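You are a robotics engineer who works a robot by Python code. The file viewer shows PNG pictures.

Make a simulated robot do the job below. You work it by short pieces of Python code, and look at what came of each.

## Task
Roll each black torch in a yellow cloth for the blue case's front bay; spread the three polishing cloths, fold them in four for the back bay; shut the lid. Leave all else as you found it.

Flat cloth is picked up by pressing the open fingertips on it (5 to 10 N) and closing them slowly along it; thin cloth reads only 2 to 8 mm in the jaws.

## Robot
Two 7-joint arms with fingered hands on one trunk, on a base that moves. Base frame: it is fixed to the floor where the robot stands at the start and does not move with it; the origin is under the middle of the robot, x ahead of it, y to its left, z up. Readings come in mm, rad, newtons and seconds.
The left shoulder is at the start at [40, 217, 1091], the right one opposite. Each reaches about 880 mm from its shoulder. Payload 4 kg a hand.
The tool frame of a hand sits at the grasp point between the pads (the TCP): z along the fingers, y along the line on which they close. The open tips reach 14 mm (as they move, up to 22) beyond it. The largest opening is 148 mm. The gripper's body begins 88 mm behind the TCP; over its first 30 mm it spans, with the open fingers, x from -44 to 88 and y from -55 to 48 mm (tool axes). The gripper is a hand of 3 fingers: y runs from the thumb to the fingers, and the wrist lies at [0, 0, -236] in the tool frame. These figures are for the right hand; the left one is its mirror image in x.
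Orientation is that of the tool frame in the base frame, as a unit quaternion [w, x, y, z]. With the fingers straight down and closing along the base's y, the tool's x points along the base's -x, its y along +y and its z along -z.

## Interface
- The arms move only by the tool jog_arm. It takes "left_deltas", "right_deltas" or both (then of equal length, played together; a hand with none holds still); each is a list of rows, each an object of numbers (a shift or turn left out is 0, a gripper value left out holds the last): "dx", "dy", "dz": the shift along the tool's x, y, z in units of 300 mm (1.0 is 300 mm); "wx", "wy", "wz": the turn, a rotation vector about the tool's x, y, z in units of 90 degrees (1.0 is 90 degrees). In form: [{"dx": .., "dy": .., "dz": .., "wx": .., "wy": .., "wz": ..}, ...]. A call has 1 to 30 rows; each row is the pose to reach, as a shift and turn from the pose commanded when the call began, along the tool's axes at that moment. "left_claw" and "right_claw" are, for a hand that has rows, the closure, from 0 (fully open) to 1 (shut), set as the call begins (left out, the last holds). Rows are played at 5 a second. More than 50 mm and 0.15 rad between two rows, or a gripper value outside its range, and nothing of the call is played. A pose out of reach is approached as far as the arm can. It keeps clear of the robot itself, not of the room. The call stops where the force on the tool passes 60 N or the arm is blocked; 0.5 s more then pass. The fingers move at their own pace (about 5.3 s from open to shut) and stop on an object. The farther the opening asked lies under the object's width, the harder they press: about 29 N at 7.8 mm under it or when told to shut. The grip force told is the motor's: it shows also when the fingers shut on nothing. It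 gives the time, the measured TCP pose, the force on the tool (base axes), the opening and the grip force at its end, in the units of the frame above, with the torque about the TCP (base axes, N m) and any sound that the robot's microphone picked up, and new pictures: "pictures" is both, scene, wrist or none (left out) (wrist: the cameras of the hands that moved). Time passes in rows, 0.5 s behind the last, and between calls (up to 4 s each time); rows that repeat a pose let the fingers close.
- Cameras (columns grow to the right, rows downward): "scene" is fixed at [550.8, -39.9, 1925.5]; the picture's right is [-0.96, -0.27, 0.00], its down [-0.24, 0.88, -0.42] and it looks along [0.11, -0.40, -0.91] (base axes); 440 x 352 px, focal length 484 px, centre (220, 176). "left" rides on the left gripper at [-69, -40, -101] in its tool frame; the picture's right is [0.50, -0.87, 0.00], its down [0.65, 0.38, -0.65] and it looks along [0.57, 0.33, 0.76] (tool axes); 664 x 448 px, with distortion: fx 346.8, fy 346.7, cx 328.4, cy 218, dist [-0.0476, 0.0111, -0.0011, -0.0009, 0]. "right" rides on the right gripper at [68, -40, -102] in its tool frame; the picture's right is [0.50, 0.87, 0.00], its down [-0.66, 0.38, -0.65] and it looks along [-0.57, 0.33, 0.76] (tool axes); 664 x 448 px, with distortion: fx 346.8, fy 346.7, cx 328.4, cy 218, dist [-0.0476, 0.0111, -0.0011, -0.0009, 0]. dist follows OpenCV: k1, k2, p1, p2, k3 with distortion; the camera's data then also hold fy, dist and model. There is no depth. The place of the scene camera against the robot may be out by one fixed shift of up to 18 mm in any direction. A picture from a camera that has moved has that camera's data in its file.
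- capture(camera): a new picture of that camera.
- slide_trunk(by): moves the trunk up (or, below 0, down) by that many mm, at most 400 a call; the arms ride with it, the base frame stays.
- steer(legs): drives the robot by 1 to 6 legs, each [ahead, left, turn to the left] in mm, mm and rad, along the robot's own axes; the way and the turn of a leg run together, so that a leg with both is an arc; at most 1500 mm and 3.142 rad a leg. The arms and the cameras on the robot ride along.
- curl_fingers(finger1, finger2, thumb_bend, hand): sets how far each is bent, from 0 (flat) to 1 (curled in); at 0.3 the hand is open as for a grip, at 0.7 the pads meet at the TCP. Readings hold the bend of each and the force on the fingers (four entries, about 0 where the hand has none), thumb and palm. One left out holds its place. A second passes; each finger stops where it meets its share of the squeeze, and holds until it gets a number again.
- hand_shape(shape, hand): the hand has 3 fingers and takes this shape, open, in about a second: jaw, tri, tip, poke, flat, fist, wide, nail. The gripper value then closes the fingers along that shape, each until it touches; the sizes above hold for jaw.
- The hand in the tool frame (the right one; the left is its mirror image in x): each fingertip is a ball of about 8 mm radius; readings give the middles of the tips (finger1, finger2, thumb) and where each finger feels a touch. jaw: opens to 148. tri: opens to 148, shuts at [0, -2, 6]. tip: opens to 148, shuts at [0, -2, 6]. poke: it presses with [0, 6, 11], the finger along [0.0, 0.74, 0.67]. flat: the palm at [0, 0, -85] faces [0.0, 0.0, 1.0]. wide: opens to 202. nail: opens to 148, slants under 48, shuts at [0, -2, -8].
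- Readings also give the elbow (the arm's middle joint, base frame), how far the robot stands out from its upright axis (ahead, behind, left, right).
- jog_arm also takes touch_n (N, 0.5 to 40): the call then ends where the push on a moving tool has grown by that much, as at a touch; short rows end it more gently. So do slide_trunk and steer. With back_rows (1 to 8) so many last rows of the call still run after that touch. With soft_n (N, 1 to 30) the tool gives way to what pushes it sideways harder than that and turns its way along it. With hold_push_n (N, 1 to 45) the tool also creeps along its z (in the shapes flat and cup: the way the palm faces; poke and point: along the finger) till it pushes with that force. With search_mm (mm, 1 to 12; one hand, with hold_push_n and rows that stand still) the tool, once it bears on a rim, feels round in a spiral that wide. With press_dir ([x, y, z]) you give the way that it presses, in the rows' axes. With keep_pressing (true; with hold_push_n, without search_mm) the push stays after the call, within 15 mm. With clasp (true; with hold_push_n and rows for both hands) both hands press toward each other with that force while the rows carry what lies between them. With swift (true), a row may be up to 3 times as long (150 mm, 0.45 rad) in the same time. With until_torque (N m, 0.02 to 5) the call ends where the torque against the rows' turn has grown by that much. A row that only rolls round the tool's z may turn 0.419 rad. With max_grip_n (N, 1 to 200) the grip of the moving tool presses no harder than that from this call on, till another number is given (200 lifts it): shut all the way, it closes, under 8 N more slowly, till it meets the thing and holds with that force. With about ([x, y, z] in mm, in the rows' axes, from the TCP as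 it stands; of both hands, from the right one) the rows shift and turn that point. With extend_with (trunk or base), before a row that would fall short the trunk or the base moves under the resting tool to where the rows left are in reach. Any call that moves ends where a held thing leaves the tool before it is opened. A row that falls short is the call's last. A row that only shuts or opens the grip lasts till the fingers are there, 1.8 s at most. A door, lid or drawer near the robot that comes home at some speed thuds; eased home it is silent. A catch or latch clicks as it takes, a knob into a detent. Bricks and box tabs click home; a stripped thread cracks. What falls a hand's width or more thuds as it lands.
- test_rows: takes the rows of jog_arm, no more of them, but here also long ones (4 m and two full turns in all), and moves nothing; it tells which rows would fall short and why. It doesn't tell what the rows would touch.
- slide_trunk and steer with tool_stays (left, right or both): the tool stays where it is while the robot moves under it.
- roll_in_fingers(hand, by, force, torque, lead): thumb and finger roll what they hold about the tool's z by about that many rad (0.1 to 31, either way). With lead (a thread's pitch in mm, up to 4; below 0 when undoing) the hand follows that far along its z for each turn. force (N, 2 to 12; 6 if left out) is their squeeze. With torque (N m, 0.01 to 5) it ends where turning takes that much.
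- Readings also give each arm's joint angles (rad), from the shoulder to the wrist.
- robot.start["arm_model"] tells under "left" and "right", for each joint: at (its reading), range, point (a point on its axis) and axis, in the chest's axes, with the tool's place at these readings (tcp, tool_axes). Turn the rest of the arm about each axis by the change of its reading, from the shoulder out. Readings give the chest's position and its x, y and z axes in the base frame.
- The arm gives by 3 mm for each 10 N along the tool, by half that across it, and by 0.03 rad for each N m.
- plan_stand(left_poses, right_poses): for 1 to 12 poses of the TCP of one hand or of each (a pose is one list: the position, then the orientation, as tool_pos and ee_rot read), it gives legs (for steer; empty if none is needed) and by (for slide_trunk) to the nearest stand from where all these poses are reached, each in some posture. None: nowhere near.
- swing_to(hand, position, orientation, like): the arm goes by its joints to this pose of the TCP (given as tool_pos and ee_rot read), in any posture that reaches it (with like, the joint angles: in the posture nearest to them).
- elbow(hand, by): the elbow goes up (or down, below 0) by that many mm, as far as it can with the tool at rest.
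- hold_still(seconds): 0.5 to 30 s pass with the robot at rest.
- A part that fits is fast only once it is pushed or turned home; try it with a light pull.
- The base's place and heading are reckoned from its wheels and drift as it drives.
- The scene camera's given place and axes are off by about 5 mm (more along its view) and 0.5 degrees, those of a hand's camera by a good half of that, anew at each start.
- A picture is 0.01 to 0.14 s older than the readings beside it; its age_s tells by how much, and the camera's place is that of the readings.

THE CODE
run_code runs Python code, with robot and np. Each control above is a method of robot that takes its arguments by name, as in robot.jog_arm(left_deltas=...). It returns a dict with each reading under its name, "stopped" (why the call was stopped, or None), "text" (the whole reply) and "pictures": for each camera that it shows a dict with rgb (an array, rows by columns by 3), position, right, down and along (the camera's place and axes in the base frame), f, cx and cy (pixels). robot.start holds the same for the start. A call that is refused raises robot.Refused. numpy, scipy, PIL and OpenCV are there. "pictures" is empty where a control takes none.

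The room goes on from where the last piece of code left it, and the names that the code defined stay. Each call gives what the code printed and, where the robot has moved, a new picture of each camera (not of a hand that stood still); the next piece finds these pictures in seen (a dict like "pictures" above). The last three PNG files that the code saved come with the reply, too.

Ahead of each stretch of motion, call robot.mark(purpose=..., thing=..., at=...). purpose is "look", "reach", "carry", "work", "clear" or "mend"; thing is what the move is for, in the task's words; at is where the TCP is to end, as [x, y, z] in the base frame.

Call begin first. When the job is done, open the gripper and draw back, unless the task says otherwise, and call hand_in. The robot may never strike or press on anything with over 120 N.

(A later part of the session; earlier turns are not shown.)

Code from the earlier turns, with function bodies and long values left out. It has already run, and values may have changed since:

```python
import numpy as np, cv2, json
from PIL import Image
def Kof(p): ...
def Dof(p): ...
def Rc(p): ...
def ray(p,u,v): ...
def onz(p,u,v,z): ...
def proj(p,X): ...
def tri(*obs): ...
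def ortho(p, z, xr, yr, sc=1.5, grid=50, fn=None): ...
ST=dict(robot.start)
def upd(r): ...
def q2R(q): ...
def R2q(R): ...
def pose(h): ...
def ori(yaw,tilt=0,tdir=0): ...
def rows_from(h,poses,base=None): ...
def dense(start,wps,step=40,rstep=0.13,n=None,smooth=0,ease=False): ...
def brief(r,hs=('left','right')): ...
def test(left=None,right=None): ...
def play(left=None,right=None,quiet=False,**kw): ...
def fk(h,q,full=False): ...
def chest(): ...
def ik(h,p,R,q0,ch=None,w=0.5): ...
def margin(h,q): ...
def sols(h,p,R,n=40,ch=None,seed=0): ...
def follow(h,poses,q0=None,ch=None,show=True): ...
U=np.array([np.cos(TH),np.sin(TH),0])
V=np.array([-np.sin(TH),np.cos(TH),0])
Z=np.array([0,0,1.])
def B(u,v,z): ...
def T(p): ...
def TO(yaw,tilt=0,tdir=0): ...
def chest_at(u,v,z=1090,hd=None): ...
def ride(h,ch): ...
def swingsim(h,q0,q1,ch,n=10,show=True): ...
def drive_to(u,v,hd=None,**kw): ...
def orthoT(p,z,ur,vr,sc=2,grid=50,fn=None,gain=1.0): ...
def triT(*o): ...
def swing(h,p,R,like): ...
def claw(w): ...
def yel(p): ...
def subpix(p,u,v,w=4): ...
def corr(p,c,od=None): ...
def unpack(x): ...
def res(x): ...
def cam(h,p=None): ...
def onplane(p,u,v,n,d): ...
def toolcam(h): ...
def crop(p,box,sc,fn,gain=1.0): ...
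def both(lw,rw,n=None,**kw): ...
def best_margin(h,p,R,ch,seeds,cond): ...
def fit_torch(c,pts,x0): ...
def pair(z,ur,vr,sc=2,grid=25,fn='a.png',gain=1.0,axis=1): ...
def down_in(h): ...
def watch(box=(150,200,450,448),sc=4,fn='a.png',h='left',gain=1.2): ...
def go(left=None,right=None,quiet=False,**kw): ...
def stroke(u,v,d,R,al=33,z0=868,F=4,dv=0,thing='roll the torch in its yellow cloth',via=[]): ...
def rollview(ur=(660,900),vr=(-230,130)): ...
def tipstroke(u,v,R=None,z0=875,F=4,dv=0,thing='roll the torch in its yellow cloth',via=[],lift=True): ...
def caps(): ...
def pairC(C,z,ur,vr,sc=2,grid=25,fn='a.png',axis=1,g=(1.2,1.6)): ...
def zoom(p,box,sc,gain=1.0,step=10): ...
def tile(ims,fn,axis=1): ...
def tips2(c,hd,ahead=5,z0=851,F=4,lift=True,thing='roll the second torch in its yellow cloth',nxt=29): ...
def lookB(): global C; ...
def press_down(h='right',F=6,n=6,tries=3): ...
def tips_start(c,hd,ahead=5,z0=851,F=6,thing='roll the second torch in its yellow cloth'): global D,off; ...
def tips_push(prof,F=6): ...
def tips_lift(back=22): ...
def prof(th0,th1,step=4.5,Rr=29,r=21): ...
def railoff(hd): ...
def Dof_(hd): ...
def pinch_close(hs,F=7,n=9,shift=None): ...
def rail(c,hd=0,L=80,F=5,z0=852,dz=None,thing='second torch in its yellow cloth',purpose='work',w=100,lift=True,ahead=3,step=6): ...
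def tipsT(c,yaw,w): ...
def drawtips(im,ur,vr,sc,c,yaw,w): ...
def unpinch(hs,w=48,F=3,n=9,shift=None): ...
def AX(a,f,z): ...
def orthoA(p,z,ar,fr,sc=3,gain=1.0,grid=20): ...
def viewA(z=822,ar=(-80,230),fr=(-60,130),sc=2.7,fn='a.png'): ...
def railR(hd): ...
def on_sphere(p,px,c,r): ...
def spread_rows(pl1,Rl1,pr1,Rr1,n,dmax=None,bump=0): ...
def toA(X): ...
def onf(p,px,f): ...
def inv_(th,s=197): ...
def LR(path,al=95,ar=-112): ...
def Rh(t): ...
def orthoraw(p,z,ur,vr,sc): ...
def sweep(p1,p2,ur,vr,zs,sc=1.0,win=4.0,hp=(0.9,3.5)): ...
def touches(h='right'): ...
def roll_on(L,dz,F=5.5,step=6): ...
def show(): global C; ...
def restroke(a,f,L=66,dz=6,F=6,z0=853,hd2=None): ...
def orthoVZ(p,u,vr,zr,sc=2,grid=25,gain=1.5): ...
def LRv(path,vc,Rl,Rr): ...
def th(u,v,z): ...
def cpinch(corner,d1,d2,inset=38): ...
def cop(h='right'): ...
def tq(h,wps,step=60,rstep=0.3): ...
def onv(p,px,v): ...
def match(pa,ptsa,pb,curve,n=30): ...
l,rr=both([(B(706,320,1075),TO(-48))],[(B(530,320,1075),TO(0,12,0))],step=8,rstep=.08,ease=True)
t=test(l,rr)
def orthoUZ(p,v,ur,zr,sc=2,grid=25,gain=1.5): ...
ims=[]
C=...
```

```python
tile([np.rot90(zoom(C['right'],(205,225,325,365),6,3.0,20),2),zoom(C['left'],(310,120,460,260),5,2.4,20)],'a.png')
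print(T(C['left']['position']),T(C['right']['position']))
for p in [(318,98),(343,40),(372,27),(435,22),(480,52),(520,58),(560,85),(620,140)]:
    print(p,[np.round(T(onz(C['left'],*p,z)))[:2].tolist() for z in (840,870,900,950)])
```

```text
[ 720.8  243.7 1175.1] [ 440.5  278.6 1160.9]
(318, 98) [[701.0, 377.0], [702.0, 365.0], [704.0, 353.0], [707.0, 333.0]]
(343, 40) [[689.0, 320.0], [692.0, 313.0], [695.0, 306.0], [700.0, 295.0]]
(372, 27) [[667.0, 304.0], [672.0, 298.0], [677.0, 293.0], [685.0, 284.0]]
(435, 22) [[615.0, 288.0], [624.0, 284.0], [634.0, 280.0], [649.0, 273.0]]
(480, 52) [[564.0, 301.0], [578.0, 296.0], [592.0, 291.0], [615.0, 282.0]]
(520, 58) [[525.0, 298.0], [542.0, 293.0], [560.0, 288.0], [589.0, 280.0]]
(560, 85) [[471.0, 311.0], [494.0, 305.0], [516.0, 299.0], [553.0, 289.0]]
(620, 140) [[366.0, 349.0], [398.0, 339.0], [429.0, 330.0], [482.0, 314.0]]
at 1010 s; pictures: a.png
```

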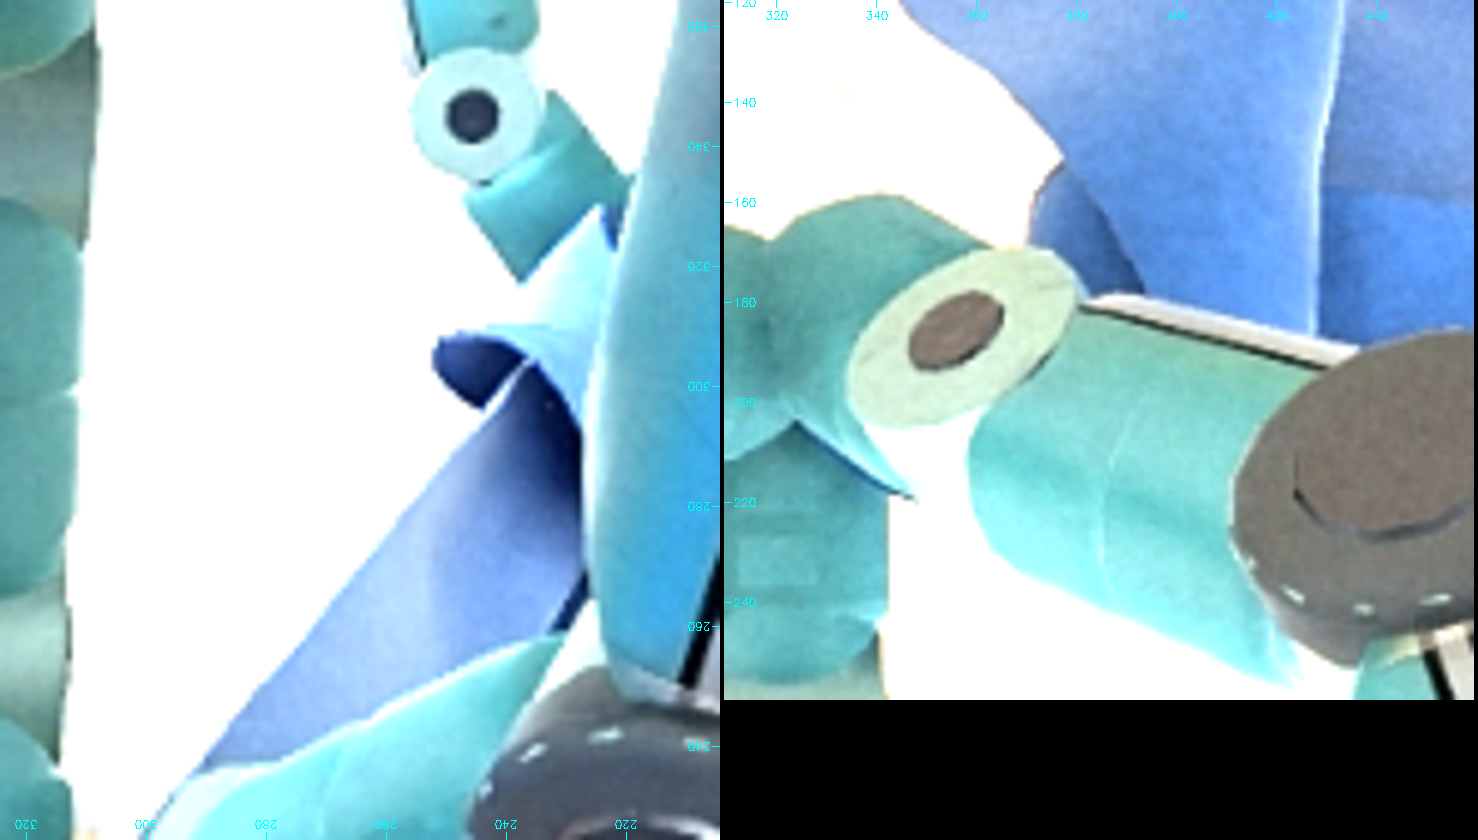

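```python
robot.mark(purpose='work',thing='blue polishing cloth',at=B(418,150,828).tolist())
Rl,Rr_=TO(-48),TO(0,4,0)
path=[(410,1048),(385,1012),(310,935),(225,855),(180,830),(150,828)]
def NF(path,un=418,d=176,Rl=Rl,Rr=Rr_,dzl=0,dvl=0): return [(B(un+d,v+dvl,z+dzl),Rl) for v,z in path],[(B(un,v,z),Rr) for v,z in path]
l,rr=both(*NF(path),step=22,smooth=1,ease=True)
print(len(l));t=test(l,rr)
if 'every row' in t['text']:
    r=go(l,rr)
    C=caps()
    tile([np.clip(C['left']['rgb']*1.5,0,255).astype(np.uint8),np.clip(C['right']['rgb']*2.0,0,255).astype(np.uint8)],'a.png')
    pairC(C,804,(360,680),(100,420),2,20,'b.png',g=(1.5,2))
```

```text
26
every row is in reach
left fingertips at the last pose, as now bent (base frame): [[585.0, 202.0, 821.0], [578.0, 210.0, 821.0], [576.0, 197.0, 821.0]]
right fingertips at the last pose, as now bent (base frame): [[397.0, 187.0, 820.0], [406.0, 187.0, 822.0], [405.0, 177.0, 821.0]]
t 1016.4 stopped None
left pos [579.3 199.9 826.5] z [-0.0, 0.0, -1.0] y [0.69, 0.73, 0.0] F [-0.9, -0.3, 0.1] w 0.0 gf 28.7 ff [0.1, 0.1, 0.1, 0.1, 0.1, 0.1] q [1.51, -0.119, -1.957, 1.222, -1.904, 1.414, -1.484] elb [463.0, 436.0, 1165.0]
right pos [404.2 183.4 827.8] z [0.07, 0.0, -1.0] y [-0.09, 1.0, -0.0] F [1.4, 0.1, 0.8] w 0.0 gf 29.3 ff [0.1, 0.0, 0.1, 0.0, 0.0, 0.0] q [1.258, 0.517, -1.768, 2.36, 1.665, -1.88, 0.915] elb [467.0, -83.0, 1091.0]
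  > left joints allow a turn about the tool's z of: [1.396, -4.887]
  > right joints allow a turn about the tool's z of: [2.094, -4.014]
at 1016 s; pictures: scene, right, left, a.png, b.png
```

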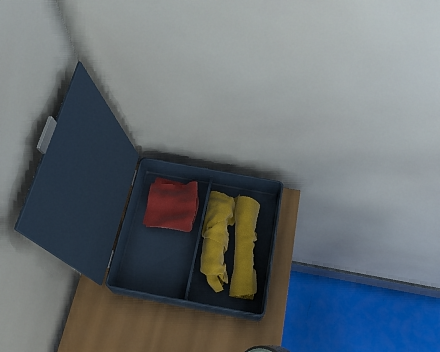

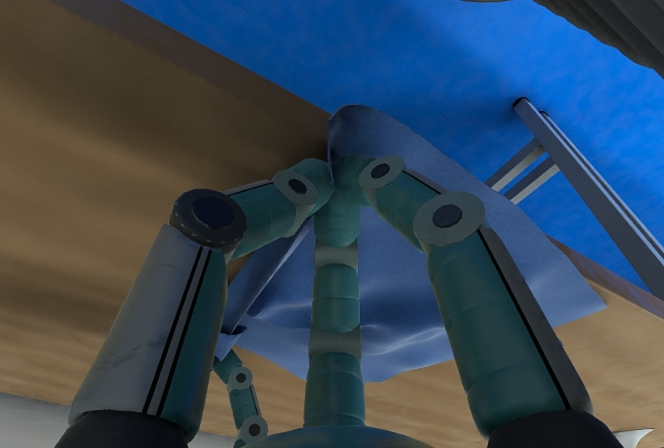

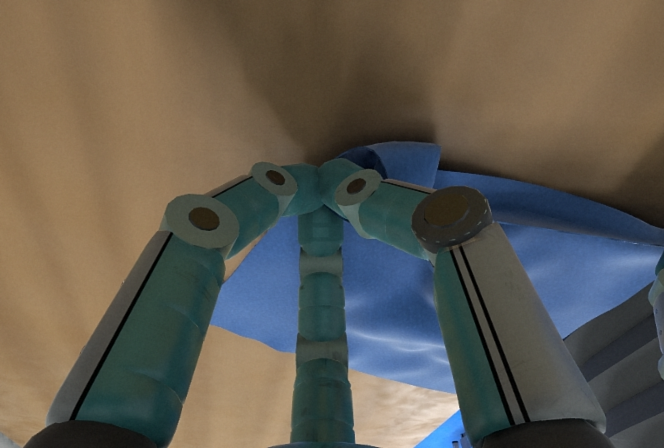

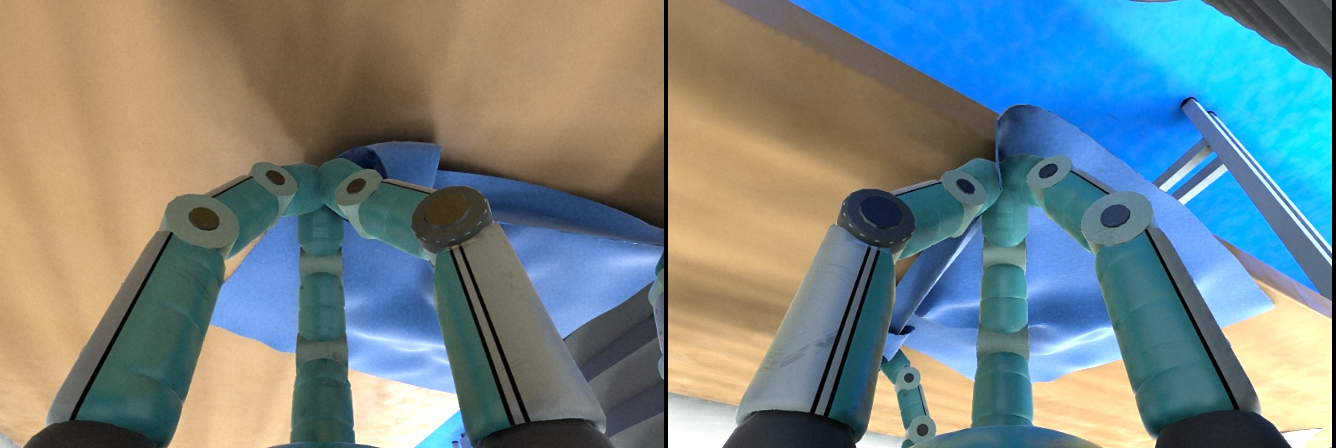

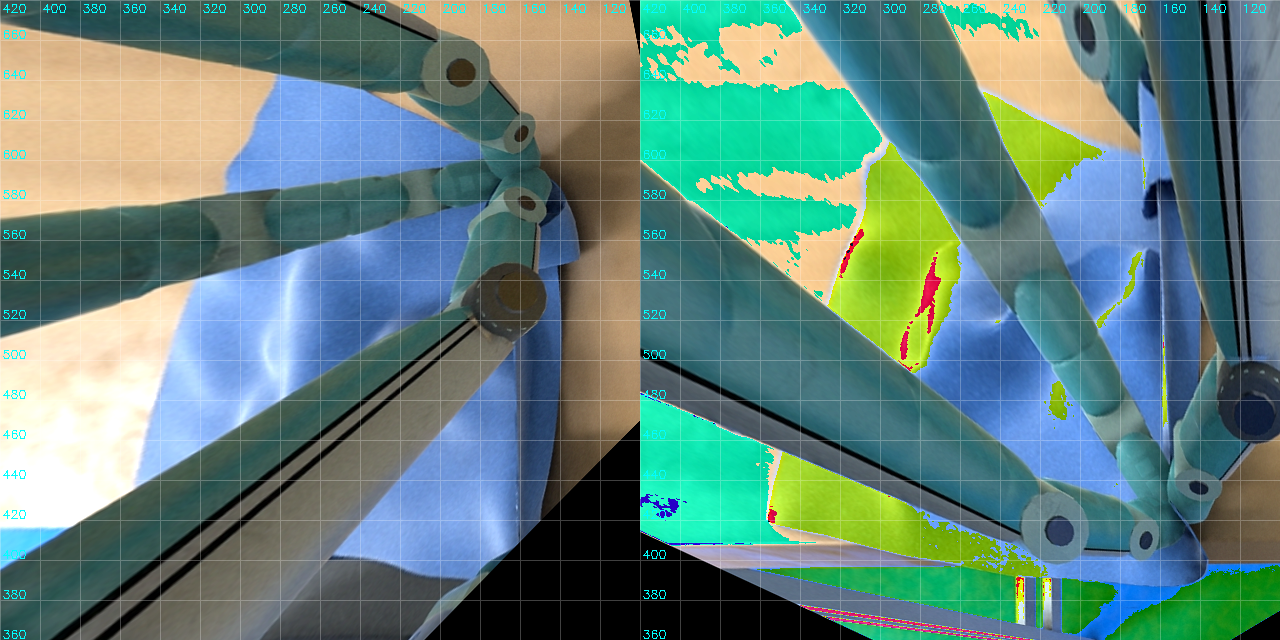

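```python
robot.mark(purpose='mend',thing='blue polishing cloth',at=B(590,140,930).tolist())
Rl=TO(-48)
rows=[pose('left')]*4+dense(pose('left'),[(B(596,140,850),Rl),(B(590,130,930),TO(-40))],step=20,ease=True)
t=test(rows)
if 'every row' in t['text']:
    r=go(rows,left_claw=claw(70))
    C=caps()
    tile([np.clip(C['left']['rgb']*1.5,0,255).astype(np.uint8),np.clip(C['right']['rgb']*2.0,0,255).astype(np.uint8)],'a.png')
    pairC(C,804,(360,680),(70,390),2,20,'b.png',g=(1.5,2.0))
```

```text
every row is in reach
left fingertips at the last pose, as now bent (base frame): [[582.0, 183.0, 925.0], [574.0, 190.0, 924.0], [574.0, 176.0, 924.0]]
t 1019.8 stopped None
left pos [577.  179.9 930.2] z [0.0, 0.0, -1.0] y [0.58, 0.82, 0.0] F [0.0, 0.2, 0.2] w 70.2 gf 0.0 ff [0.0, 0.0, 0.0, 0.1, 0.1, 0.1] q [1.695, -0.134, -1.869, 1.269, -1.815, 1.559, -1.375] elb [462.0, 430.0, 1234.0]
  > left joints allow a turn about the tool's z of: [1.571, -4.712]
at 1020 s; pictures: scene, left, a.png, b.png
```

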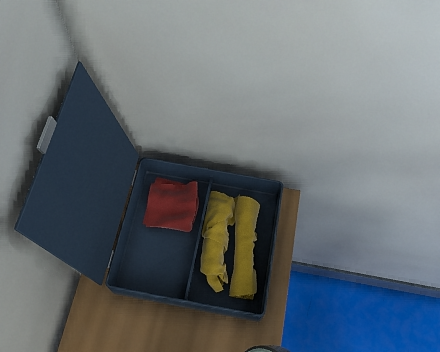

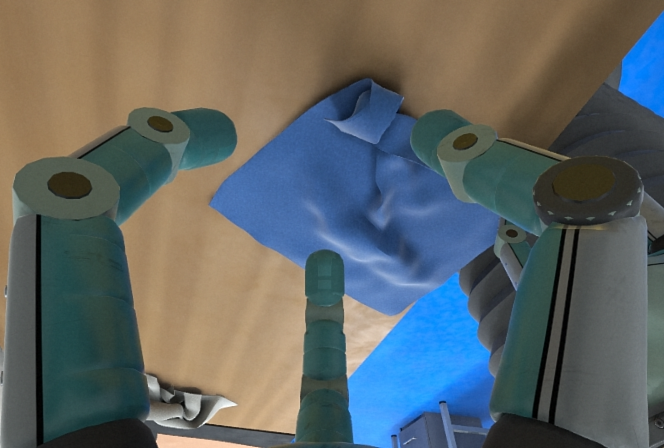

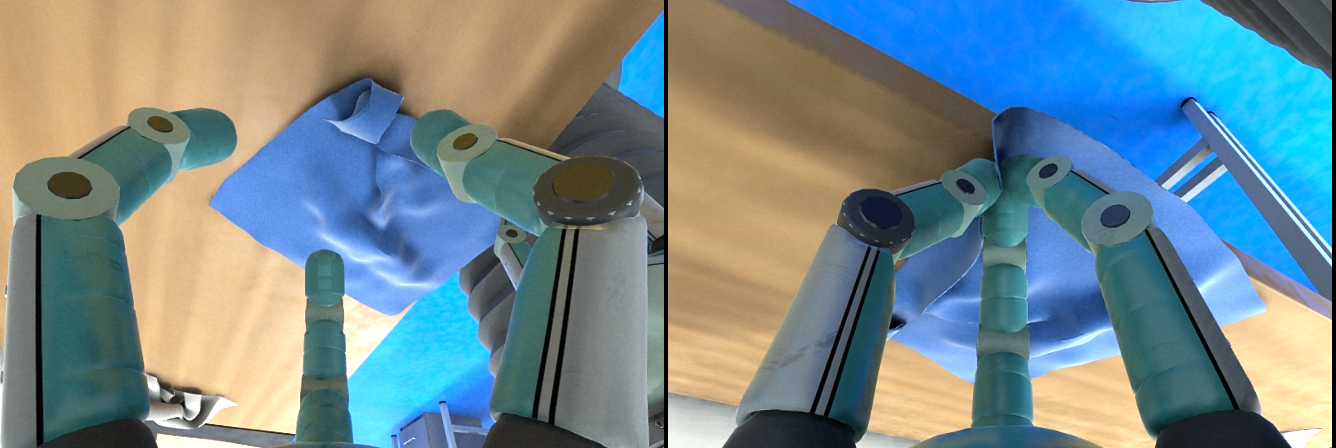

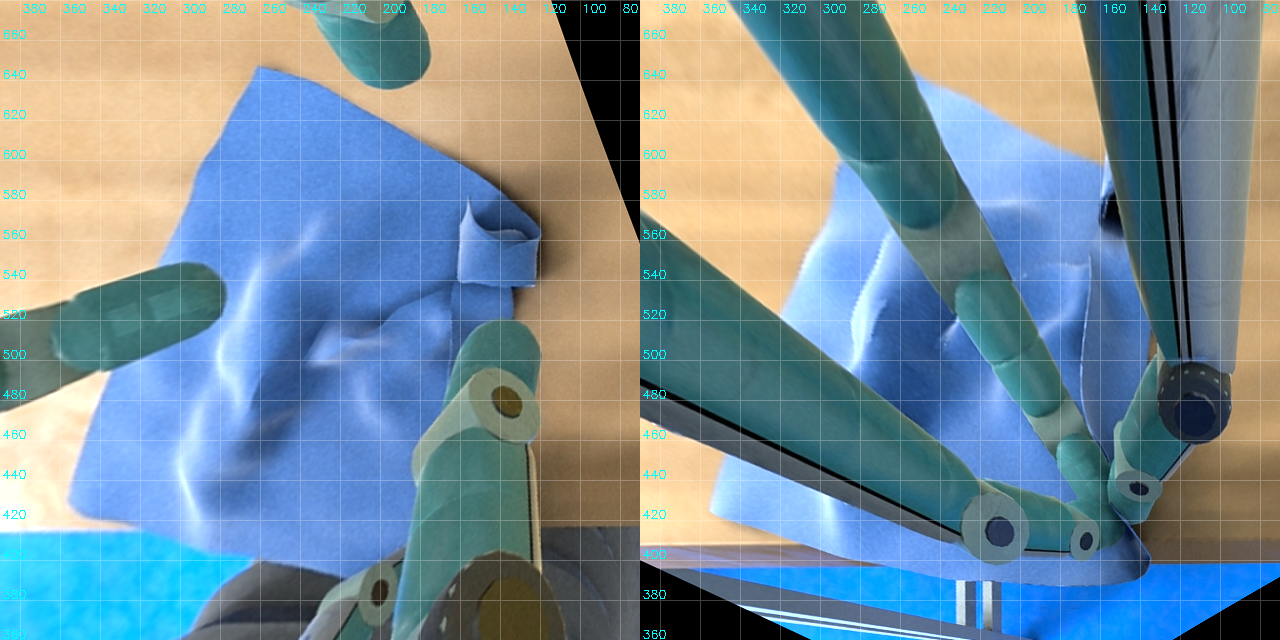

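```python
tile([orthoT(C['left'],810,(480,620),(90,230),5.5,10,None,1.7),zoom(C['left'],(305,60,445,190),5.5,1.8,20)],'a.png')
Image.fromarray(np.rot90(zoom(C['right'],(205,200,345,370),5,2.6,20),2)).save('b.png')
```

```text
at 1020 s; pictures: a.png, b.png
```

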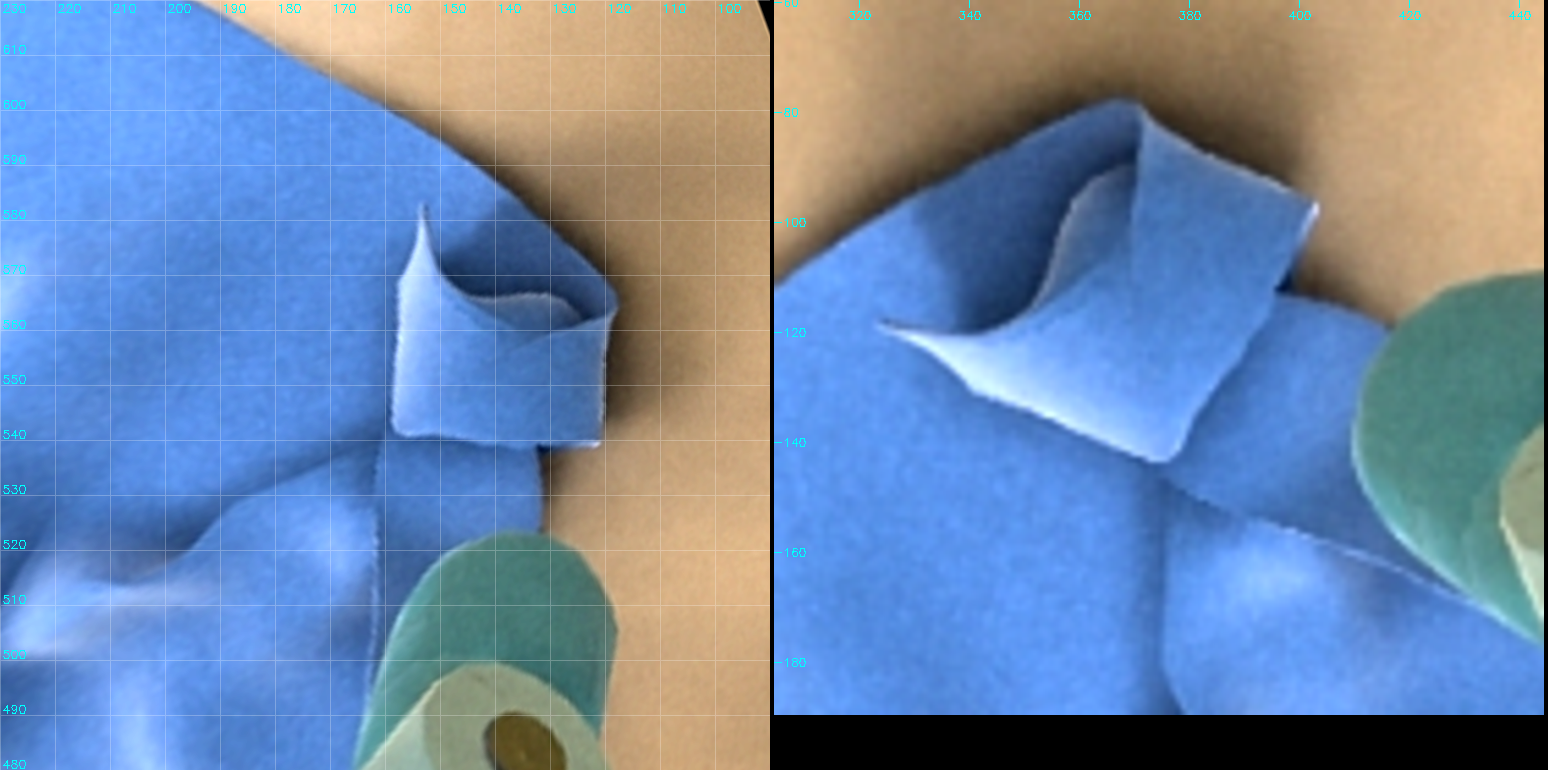

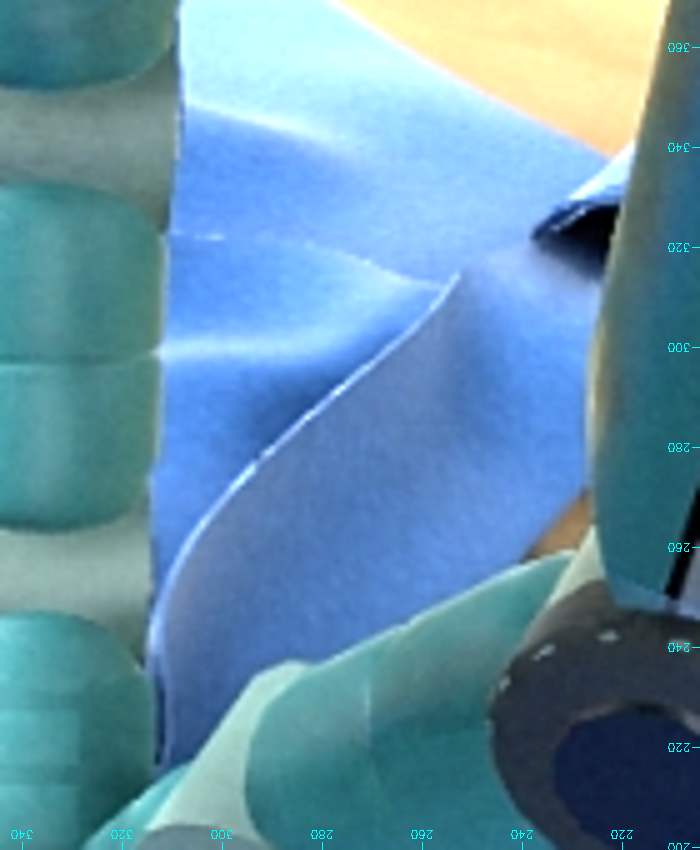

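```python
robot.mark(purpose='mend',thing='blue polishing cloth',at=B(574,150,872).tolist())
rows=dense(pose('left'),[(B(580,152,872),TO(-5))],step=20,ease=True)
t=test(rows)
if 'every row' in t['text']:
    r=go(rows,left_claw=claw(30))
    Cp=C;C=caps()
    tile([zoom(C['left'],(200,40,480,300),3,1.9,20),orthoT(C['left'],815,(500,620),(100,220),6,10,None,1.9)],'a.png')
```

```text
every row is in reach
left fingertips at the last pose, as now bent (base frame): [[603.0, 223.0, 866.0], [528.0, 223.0, 866.0], [565.0, 158.0, 866.0]]
t 1021.5 stopped None
left pos [565.1 200.6 872.1] z [0.0, 0.0, -1.0] y [-0.01, 1.0, 0.0] F [-0.3, 0.0, 0.3] w 30.2 gf 0.1 ff [0.0, 0.1, 0.1, 0.0, 0.0, 0.1] q [1.564, -0.072, -1.864, 1.356, -1.969, 1.525, -0.679] elb [466.0, 453.0, 1188.0]
  > left joints allow a turn about the tool's z of: [2.269, -4.189]
at 1021 s; pictures: scene, left, a.png
```

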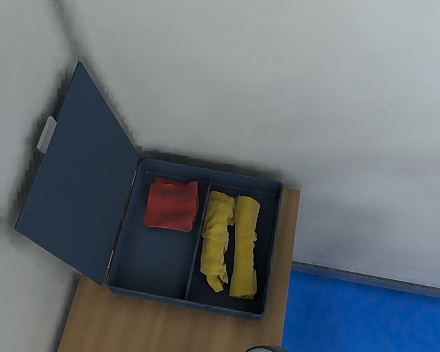

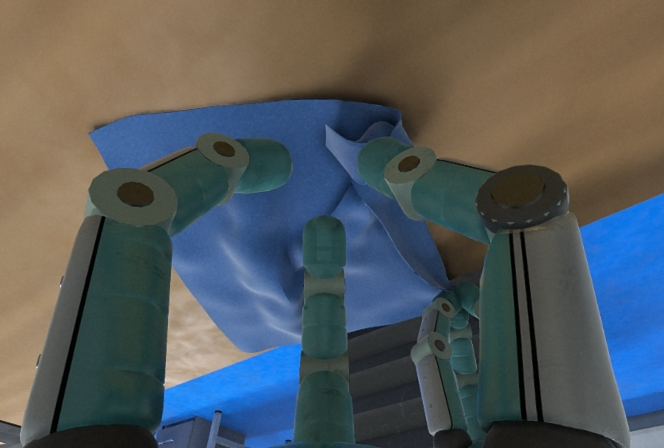

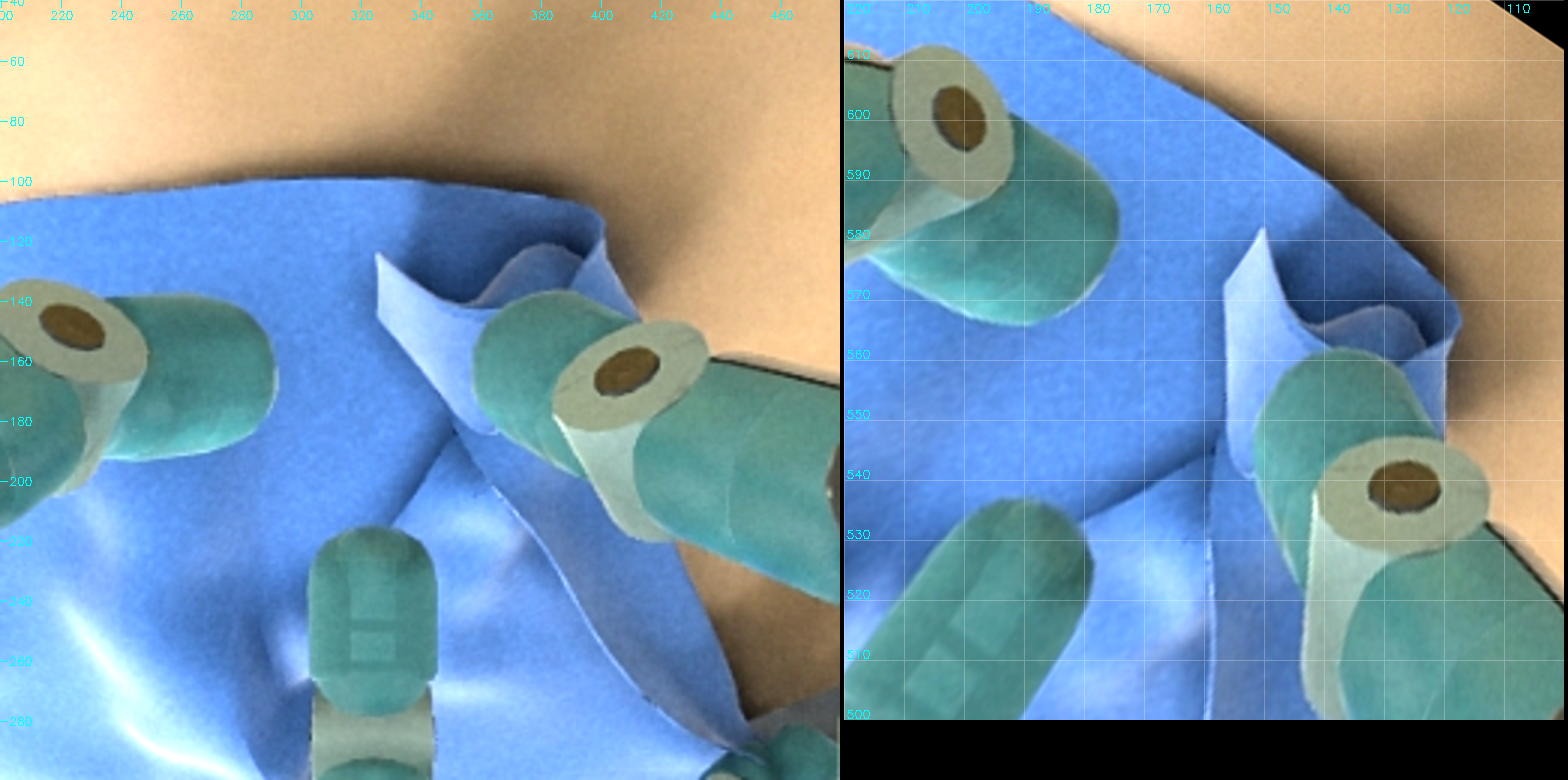

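```python
A,Bc=Cp['left'],C['left']
for a,b in [((323.5,118.5),(326,124)),((341,131),(326,145)),((375,143.5),(362,184)),((371,79),(401,118)),((345,120),(353,141)),((360,95),(378,122))]:
    print(a,b,triT((A,*a),(Bc,*b)))
print(T(A['position']),T(Bc['position']))
```

```text
(323.5, 118.5) (326, 124) (array([584.8, 147.8, 822.5]), [0.0, 0.0])
(341, 131) (326, 145) (array([567.5, 160. , 804.4]), [0.3, 0.3])
(375, 143.5) (362, 184) (array([547.4, 151.1, 824.9]), [0.4, 0.4])
(371, 79) (401, 118) (array([564.3, 117.6, 814.1]), [0.9, 0.9])
(345, 120) (353, 141) (array([573.2, 140.9, 829.1]), [0.4, 0.4])
(360, 95) (378, 122) (array([566.8, 129.1, 811.8]), [0.2, 0.2])
[ 615.8   56.5 1030.4] [643.3 106.6 972.4]
at 1021 s; pictures: none, as the robot has not moved
```

```python
robot.mark(purpose='mend',thing='blue polishing cloth',at=B(575,151,824).tolist())
R=TO(-5)
rows=dense(pose('left'),[(B(581,153,840),R),(B(579,153,825),R),(B(575,153,824),R)],step=12)
r=go(rows,quiet=True)
C=caps();a=zoom(C['left'],(220,60,460,300),2.6,2.0,20)
r=play([(B(575,153-min(k,4)*.6,824),R) for k in range(1,8)],left_claw=1.0)
C=caps()
tile([a,zoom(C['left'],(220,60,460,300),2.6,2.0,20)],'a.png')
```

```text
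t 1024.8 stopped None
left pos [560.  198.6 824.3] z [-0.0, -0.01, -1.0] y [0.0, 1.0, -0.01] F [-0.3, 0.5, 0.3] w 0.0 gf 29.1 ff [0.0, 0.0, 0.0, 0.1, 0.1, 0.0] q [1.473, -0.084, -1.901, 1.314, -2.004, 1.457, -0.668] elb [463.0, 448.0, 1155.0]
  > left joints allow a turn about the tool's z of: [2.269, -4.014]
at 1025 s; pictures: scene, left, a.png
```

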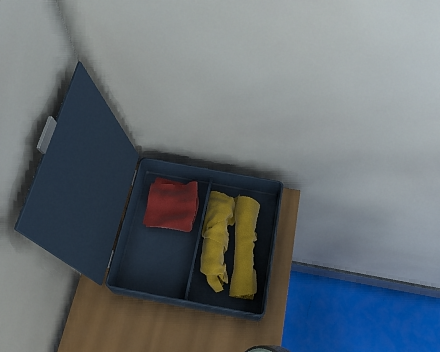

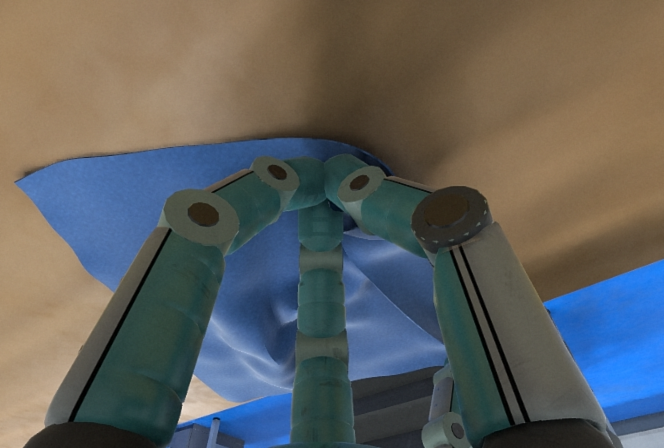

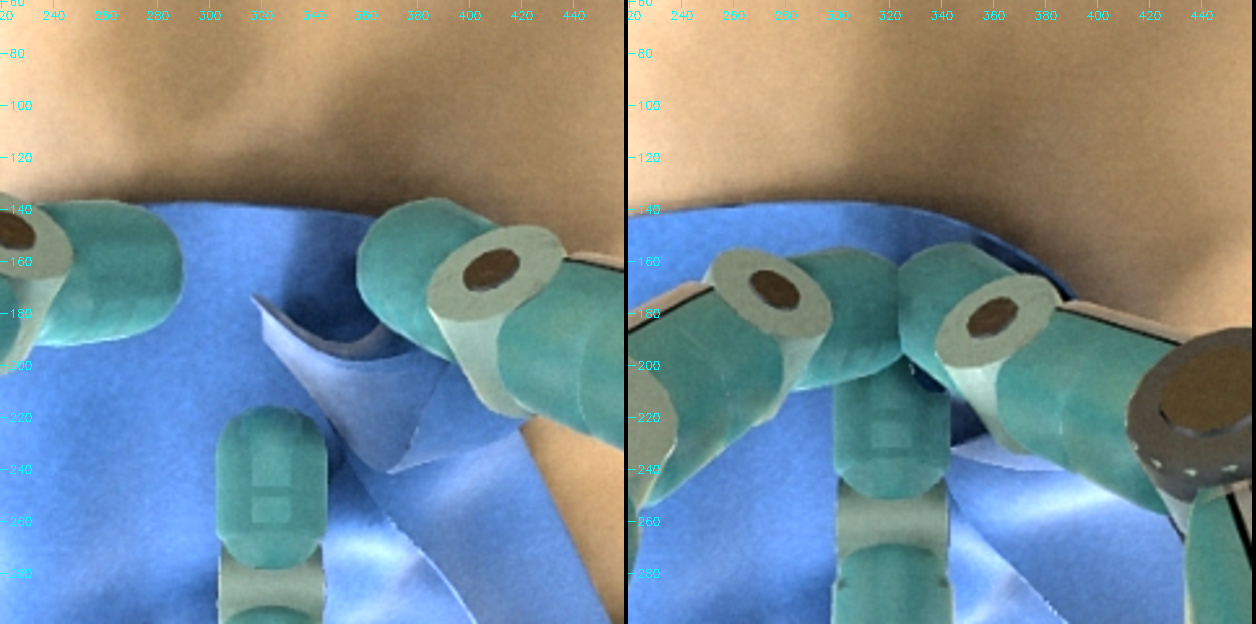

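```python
robot.mark(purpose='mend',thing='blue polishing cloth',at=B(596,112,848).tolist())
R=TO(-10)
rows=dense(pose('left'),[(B(584,142,845),R),(B(596,112,850),R)],step=10,smooth=1)
t=test(rows)
if 'every row' in t['text']:
    r=go(rows)
    C=caps()
    tile([np.clip(C['left']['rgb']*1.7,0,255).astype(np.uint8),np.clip(C['right']['rgb']*2.0,0,255).astype(np.uint8)],'a.png')
```

```text
every row is in reach
left fingertips at the last pose, as now bent (base frame): [[588.0, 165.0, 843.0], [577.0, 169.0, 842.0], [583.0, 157.0, 843.0]]
t 1026.7 stopped None
left pos [583.3 161.9 849.9] z [0.0, 0.0, -1.0] y [0.09, 1.0, 0.0] F [-1.5, 0.4, -0.1] w 0.0 gf 29.2 ff [0.0, 0.1, 0.1, 0.0, 0.0, 0.0] q [1.51, -0.211, -1.89, 1.105, -1.929, 1.506, -0.876] elb [458.0, 402.0, 1169.0]
  > left joints allow a turn about the tool's z of: [2.094, -4.189]
at 1027 s; pictures: scene, left, a.png
```

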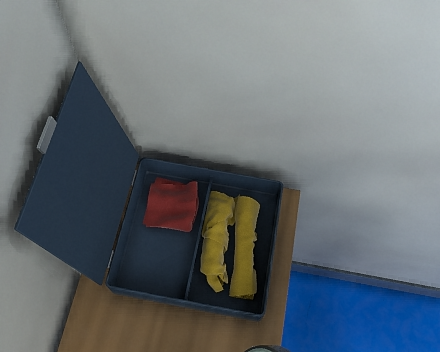

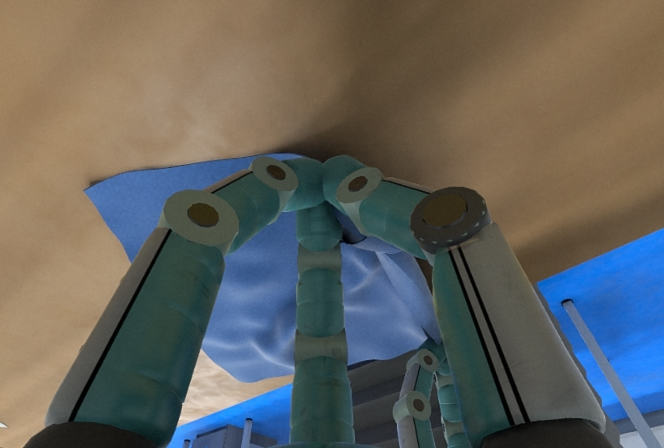

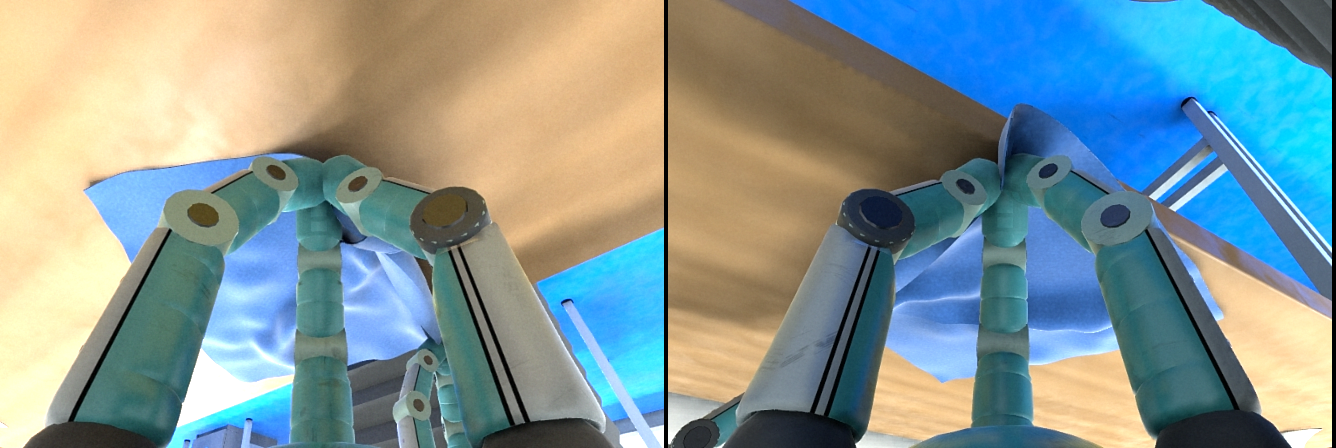

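```python
print(ST['right_ft_force'])
tile([zoom(C['left'],(300,180,460,360),5,2.2,20),np.rot90(zoom(C['right'],(205,200,345,380),5,2.6,20),2)],'a.png')
pairC(C,804,(360,680),(70,390),2,20,'b.png',g=(1.5,2.0))
```

```text
[1.7, -0.6, 0.7]
at 1027 s; pictures: a.png, b.png
```

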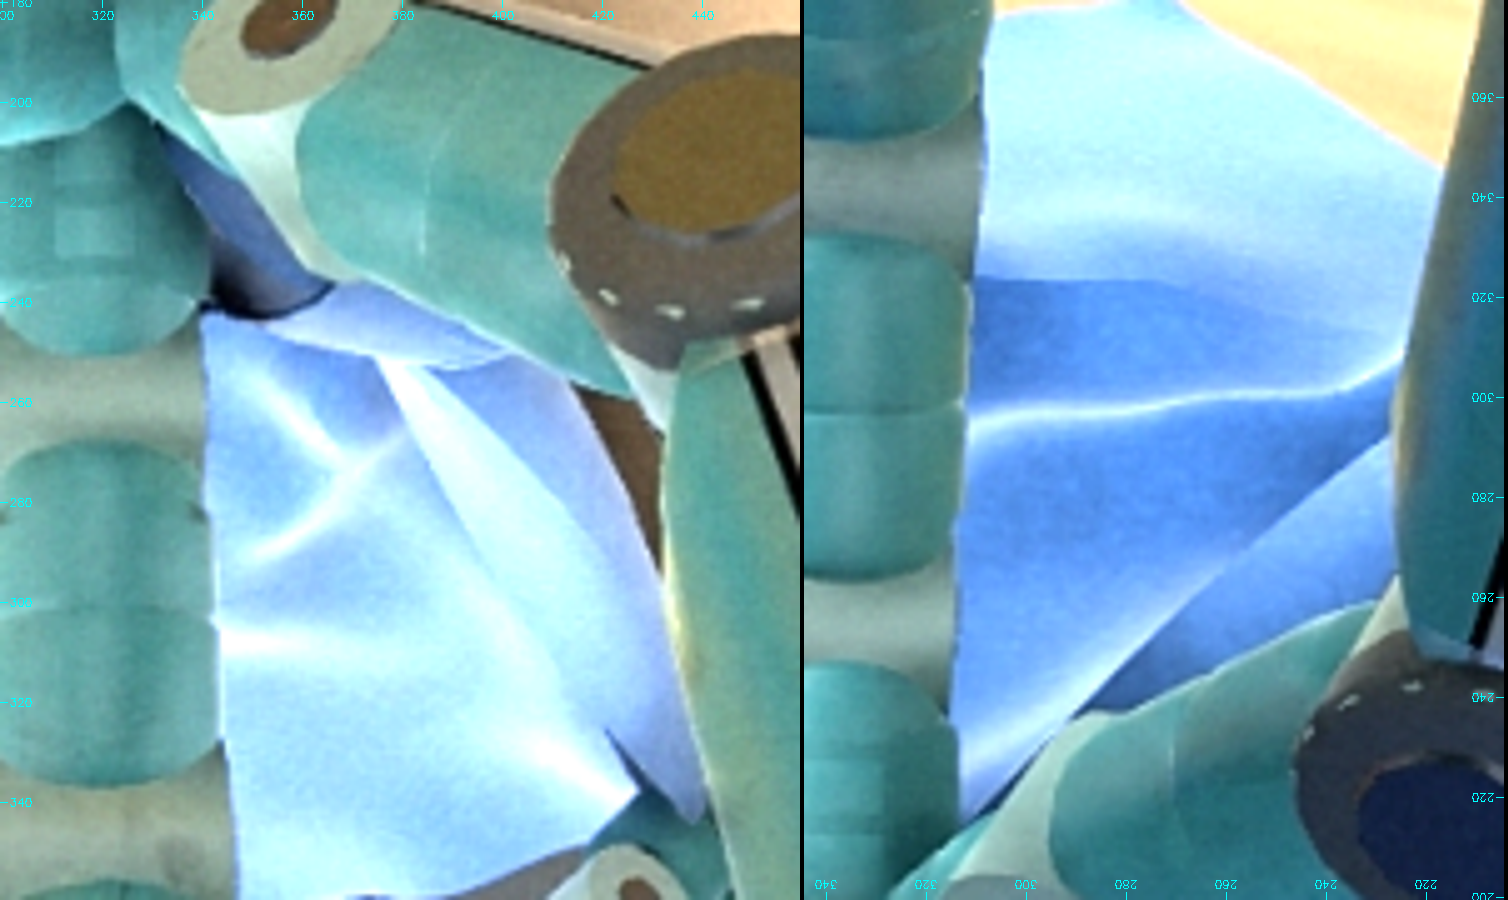

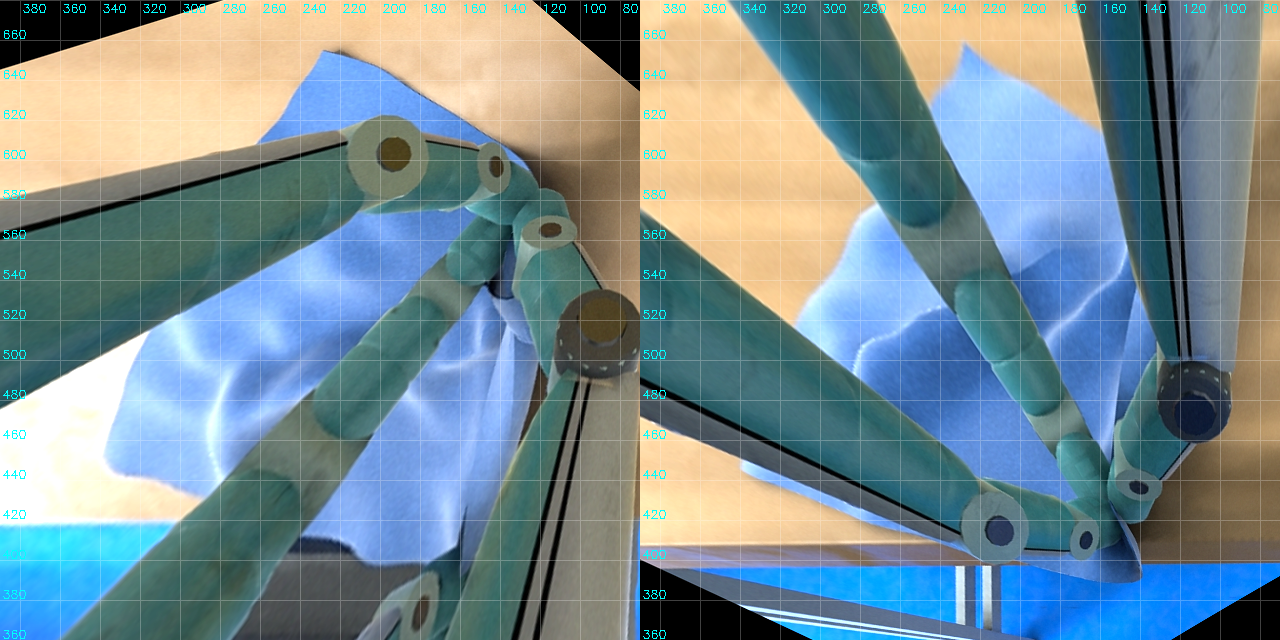

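```python
robot.mark(purpose='mend',thing='blue polishing cloth',at=B(612,108,850).tolist())
R=TO(-10)
for u in (604,612):
    r=go(dense(pose('left'),[(B(u,112-(u-596)*.2,850),R)],step=4),quiet=True)
    print(u,r['stopped'],np.round(np.linalg.norm(pose('left')[0]-pose('right')[0]),1),ST['left_ft_force'],ST['right_ft_force'])
    if abs(ST['left_ft_force'][0])>7: break
C=caps()
tile([zoom(C['left'],(280,140,480,380),3.4,2.0,20),np.rot90(zoom(C['right'],(185,100,405,380),2.9,2.3,20),2)],'a.png')
```

```text
604 None 190.2 [-4.2, 0.6, -0.1] [3.7, -0.6, 0.9]
612 None 200.3 [-0.5, 0.4, 0.0] [0.5, -0.4, 0.7]
at 1029 s; pictures: scene, left, a.png
```

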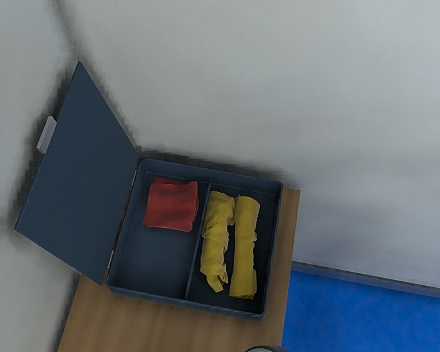

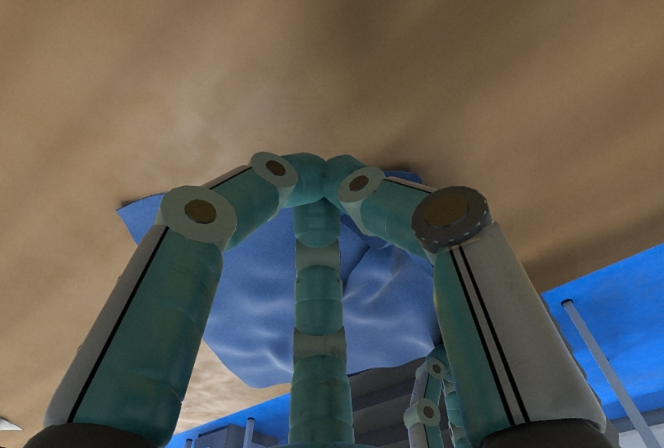

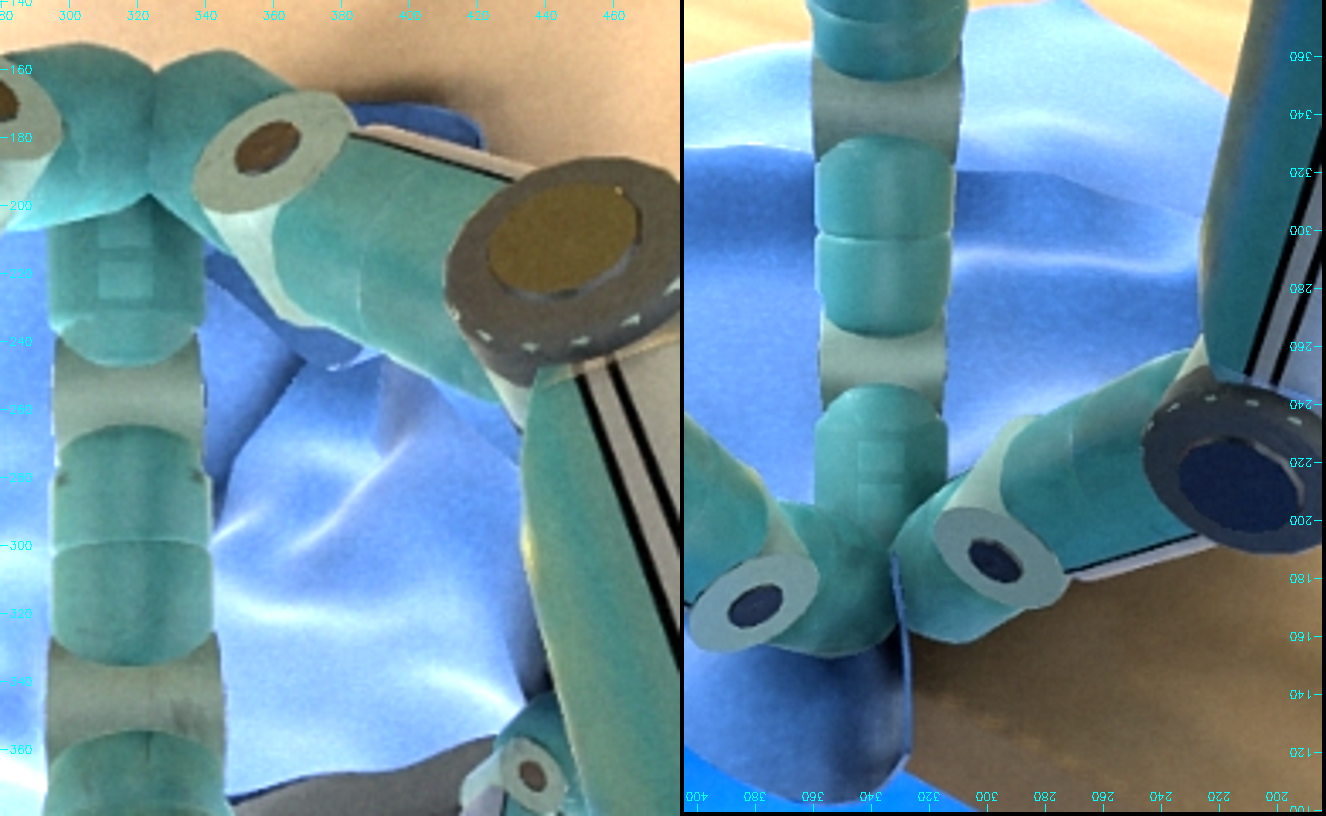

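```python
robot.mark(purpose='mend',thing='blue polishing cloth',at=B(580,140,905).tolist())
rows=dense(pose('left'),[(B(585,135,905),TO(-10))],step=15,ease=True)
r=go(rows,left_claw=claw(70))
Cp=C;C=caps()
tile([np.clip(C['left']['rgb']*1.6,0,255).astype(np.uint8),orthoT(C['left'],812,(480,620),(70,210),5,10,None,1.8)],'a.png')
```

```text
t 1030.8 stopped None
left pos [570.6 184.6 905.2] z [0.01, -0.01, -1.0] y [0.09, 1.0, -0.01] F [-0.2, 0.5, 0.1] w 70.2 gf 0.0 ff [0.0, 0.0, 0.1, 0.1, 0.1, 0.0] q [1.628, -0.108, -1.85, 1.316, -1.906, 1.548, -0.805] elb [465.0, 439.0, 1212.0]
  > left joints allow a turn about the tool's z of: [2.094, -4.189]
at 1031 s; pictures: scene, left, a.png
```

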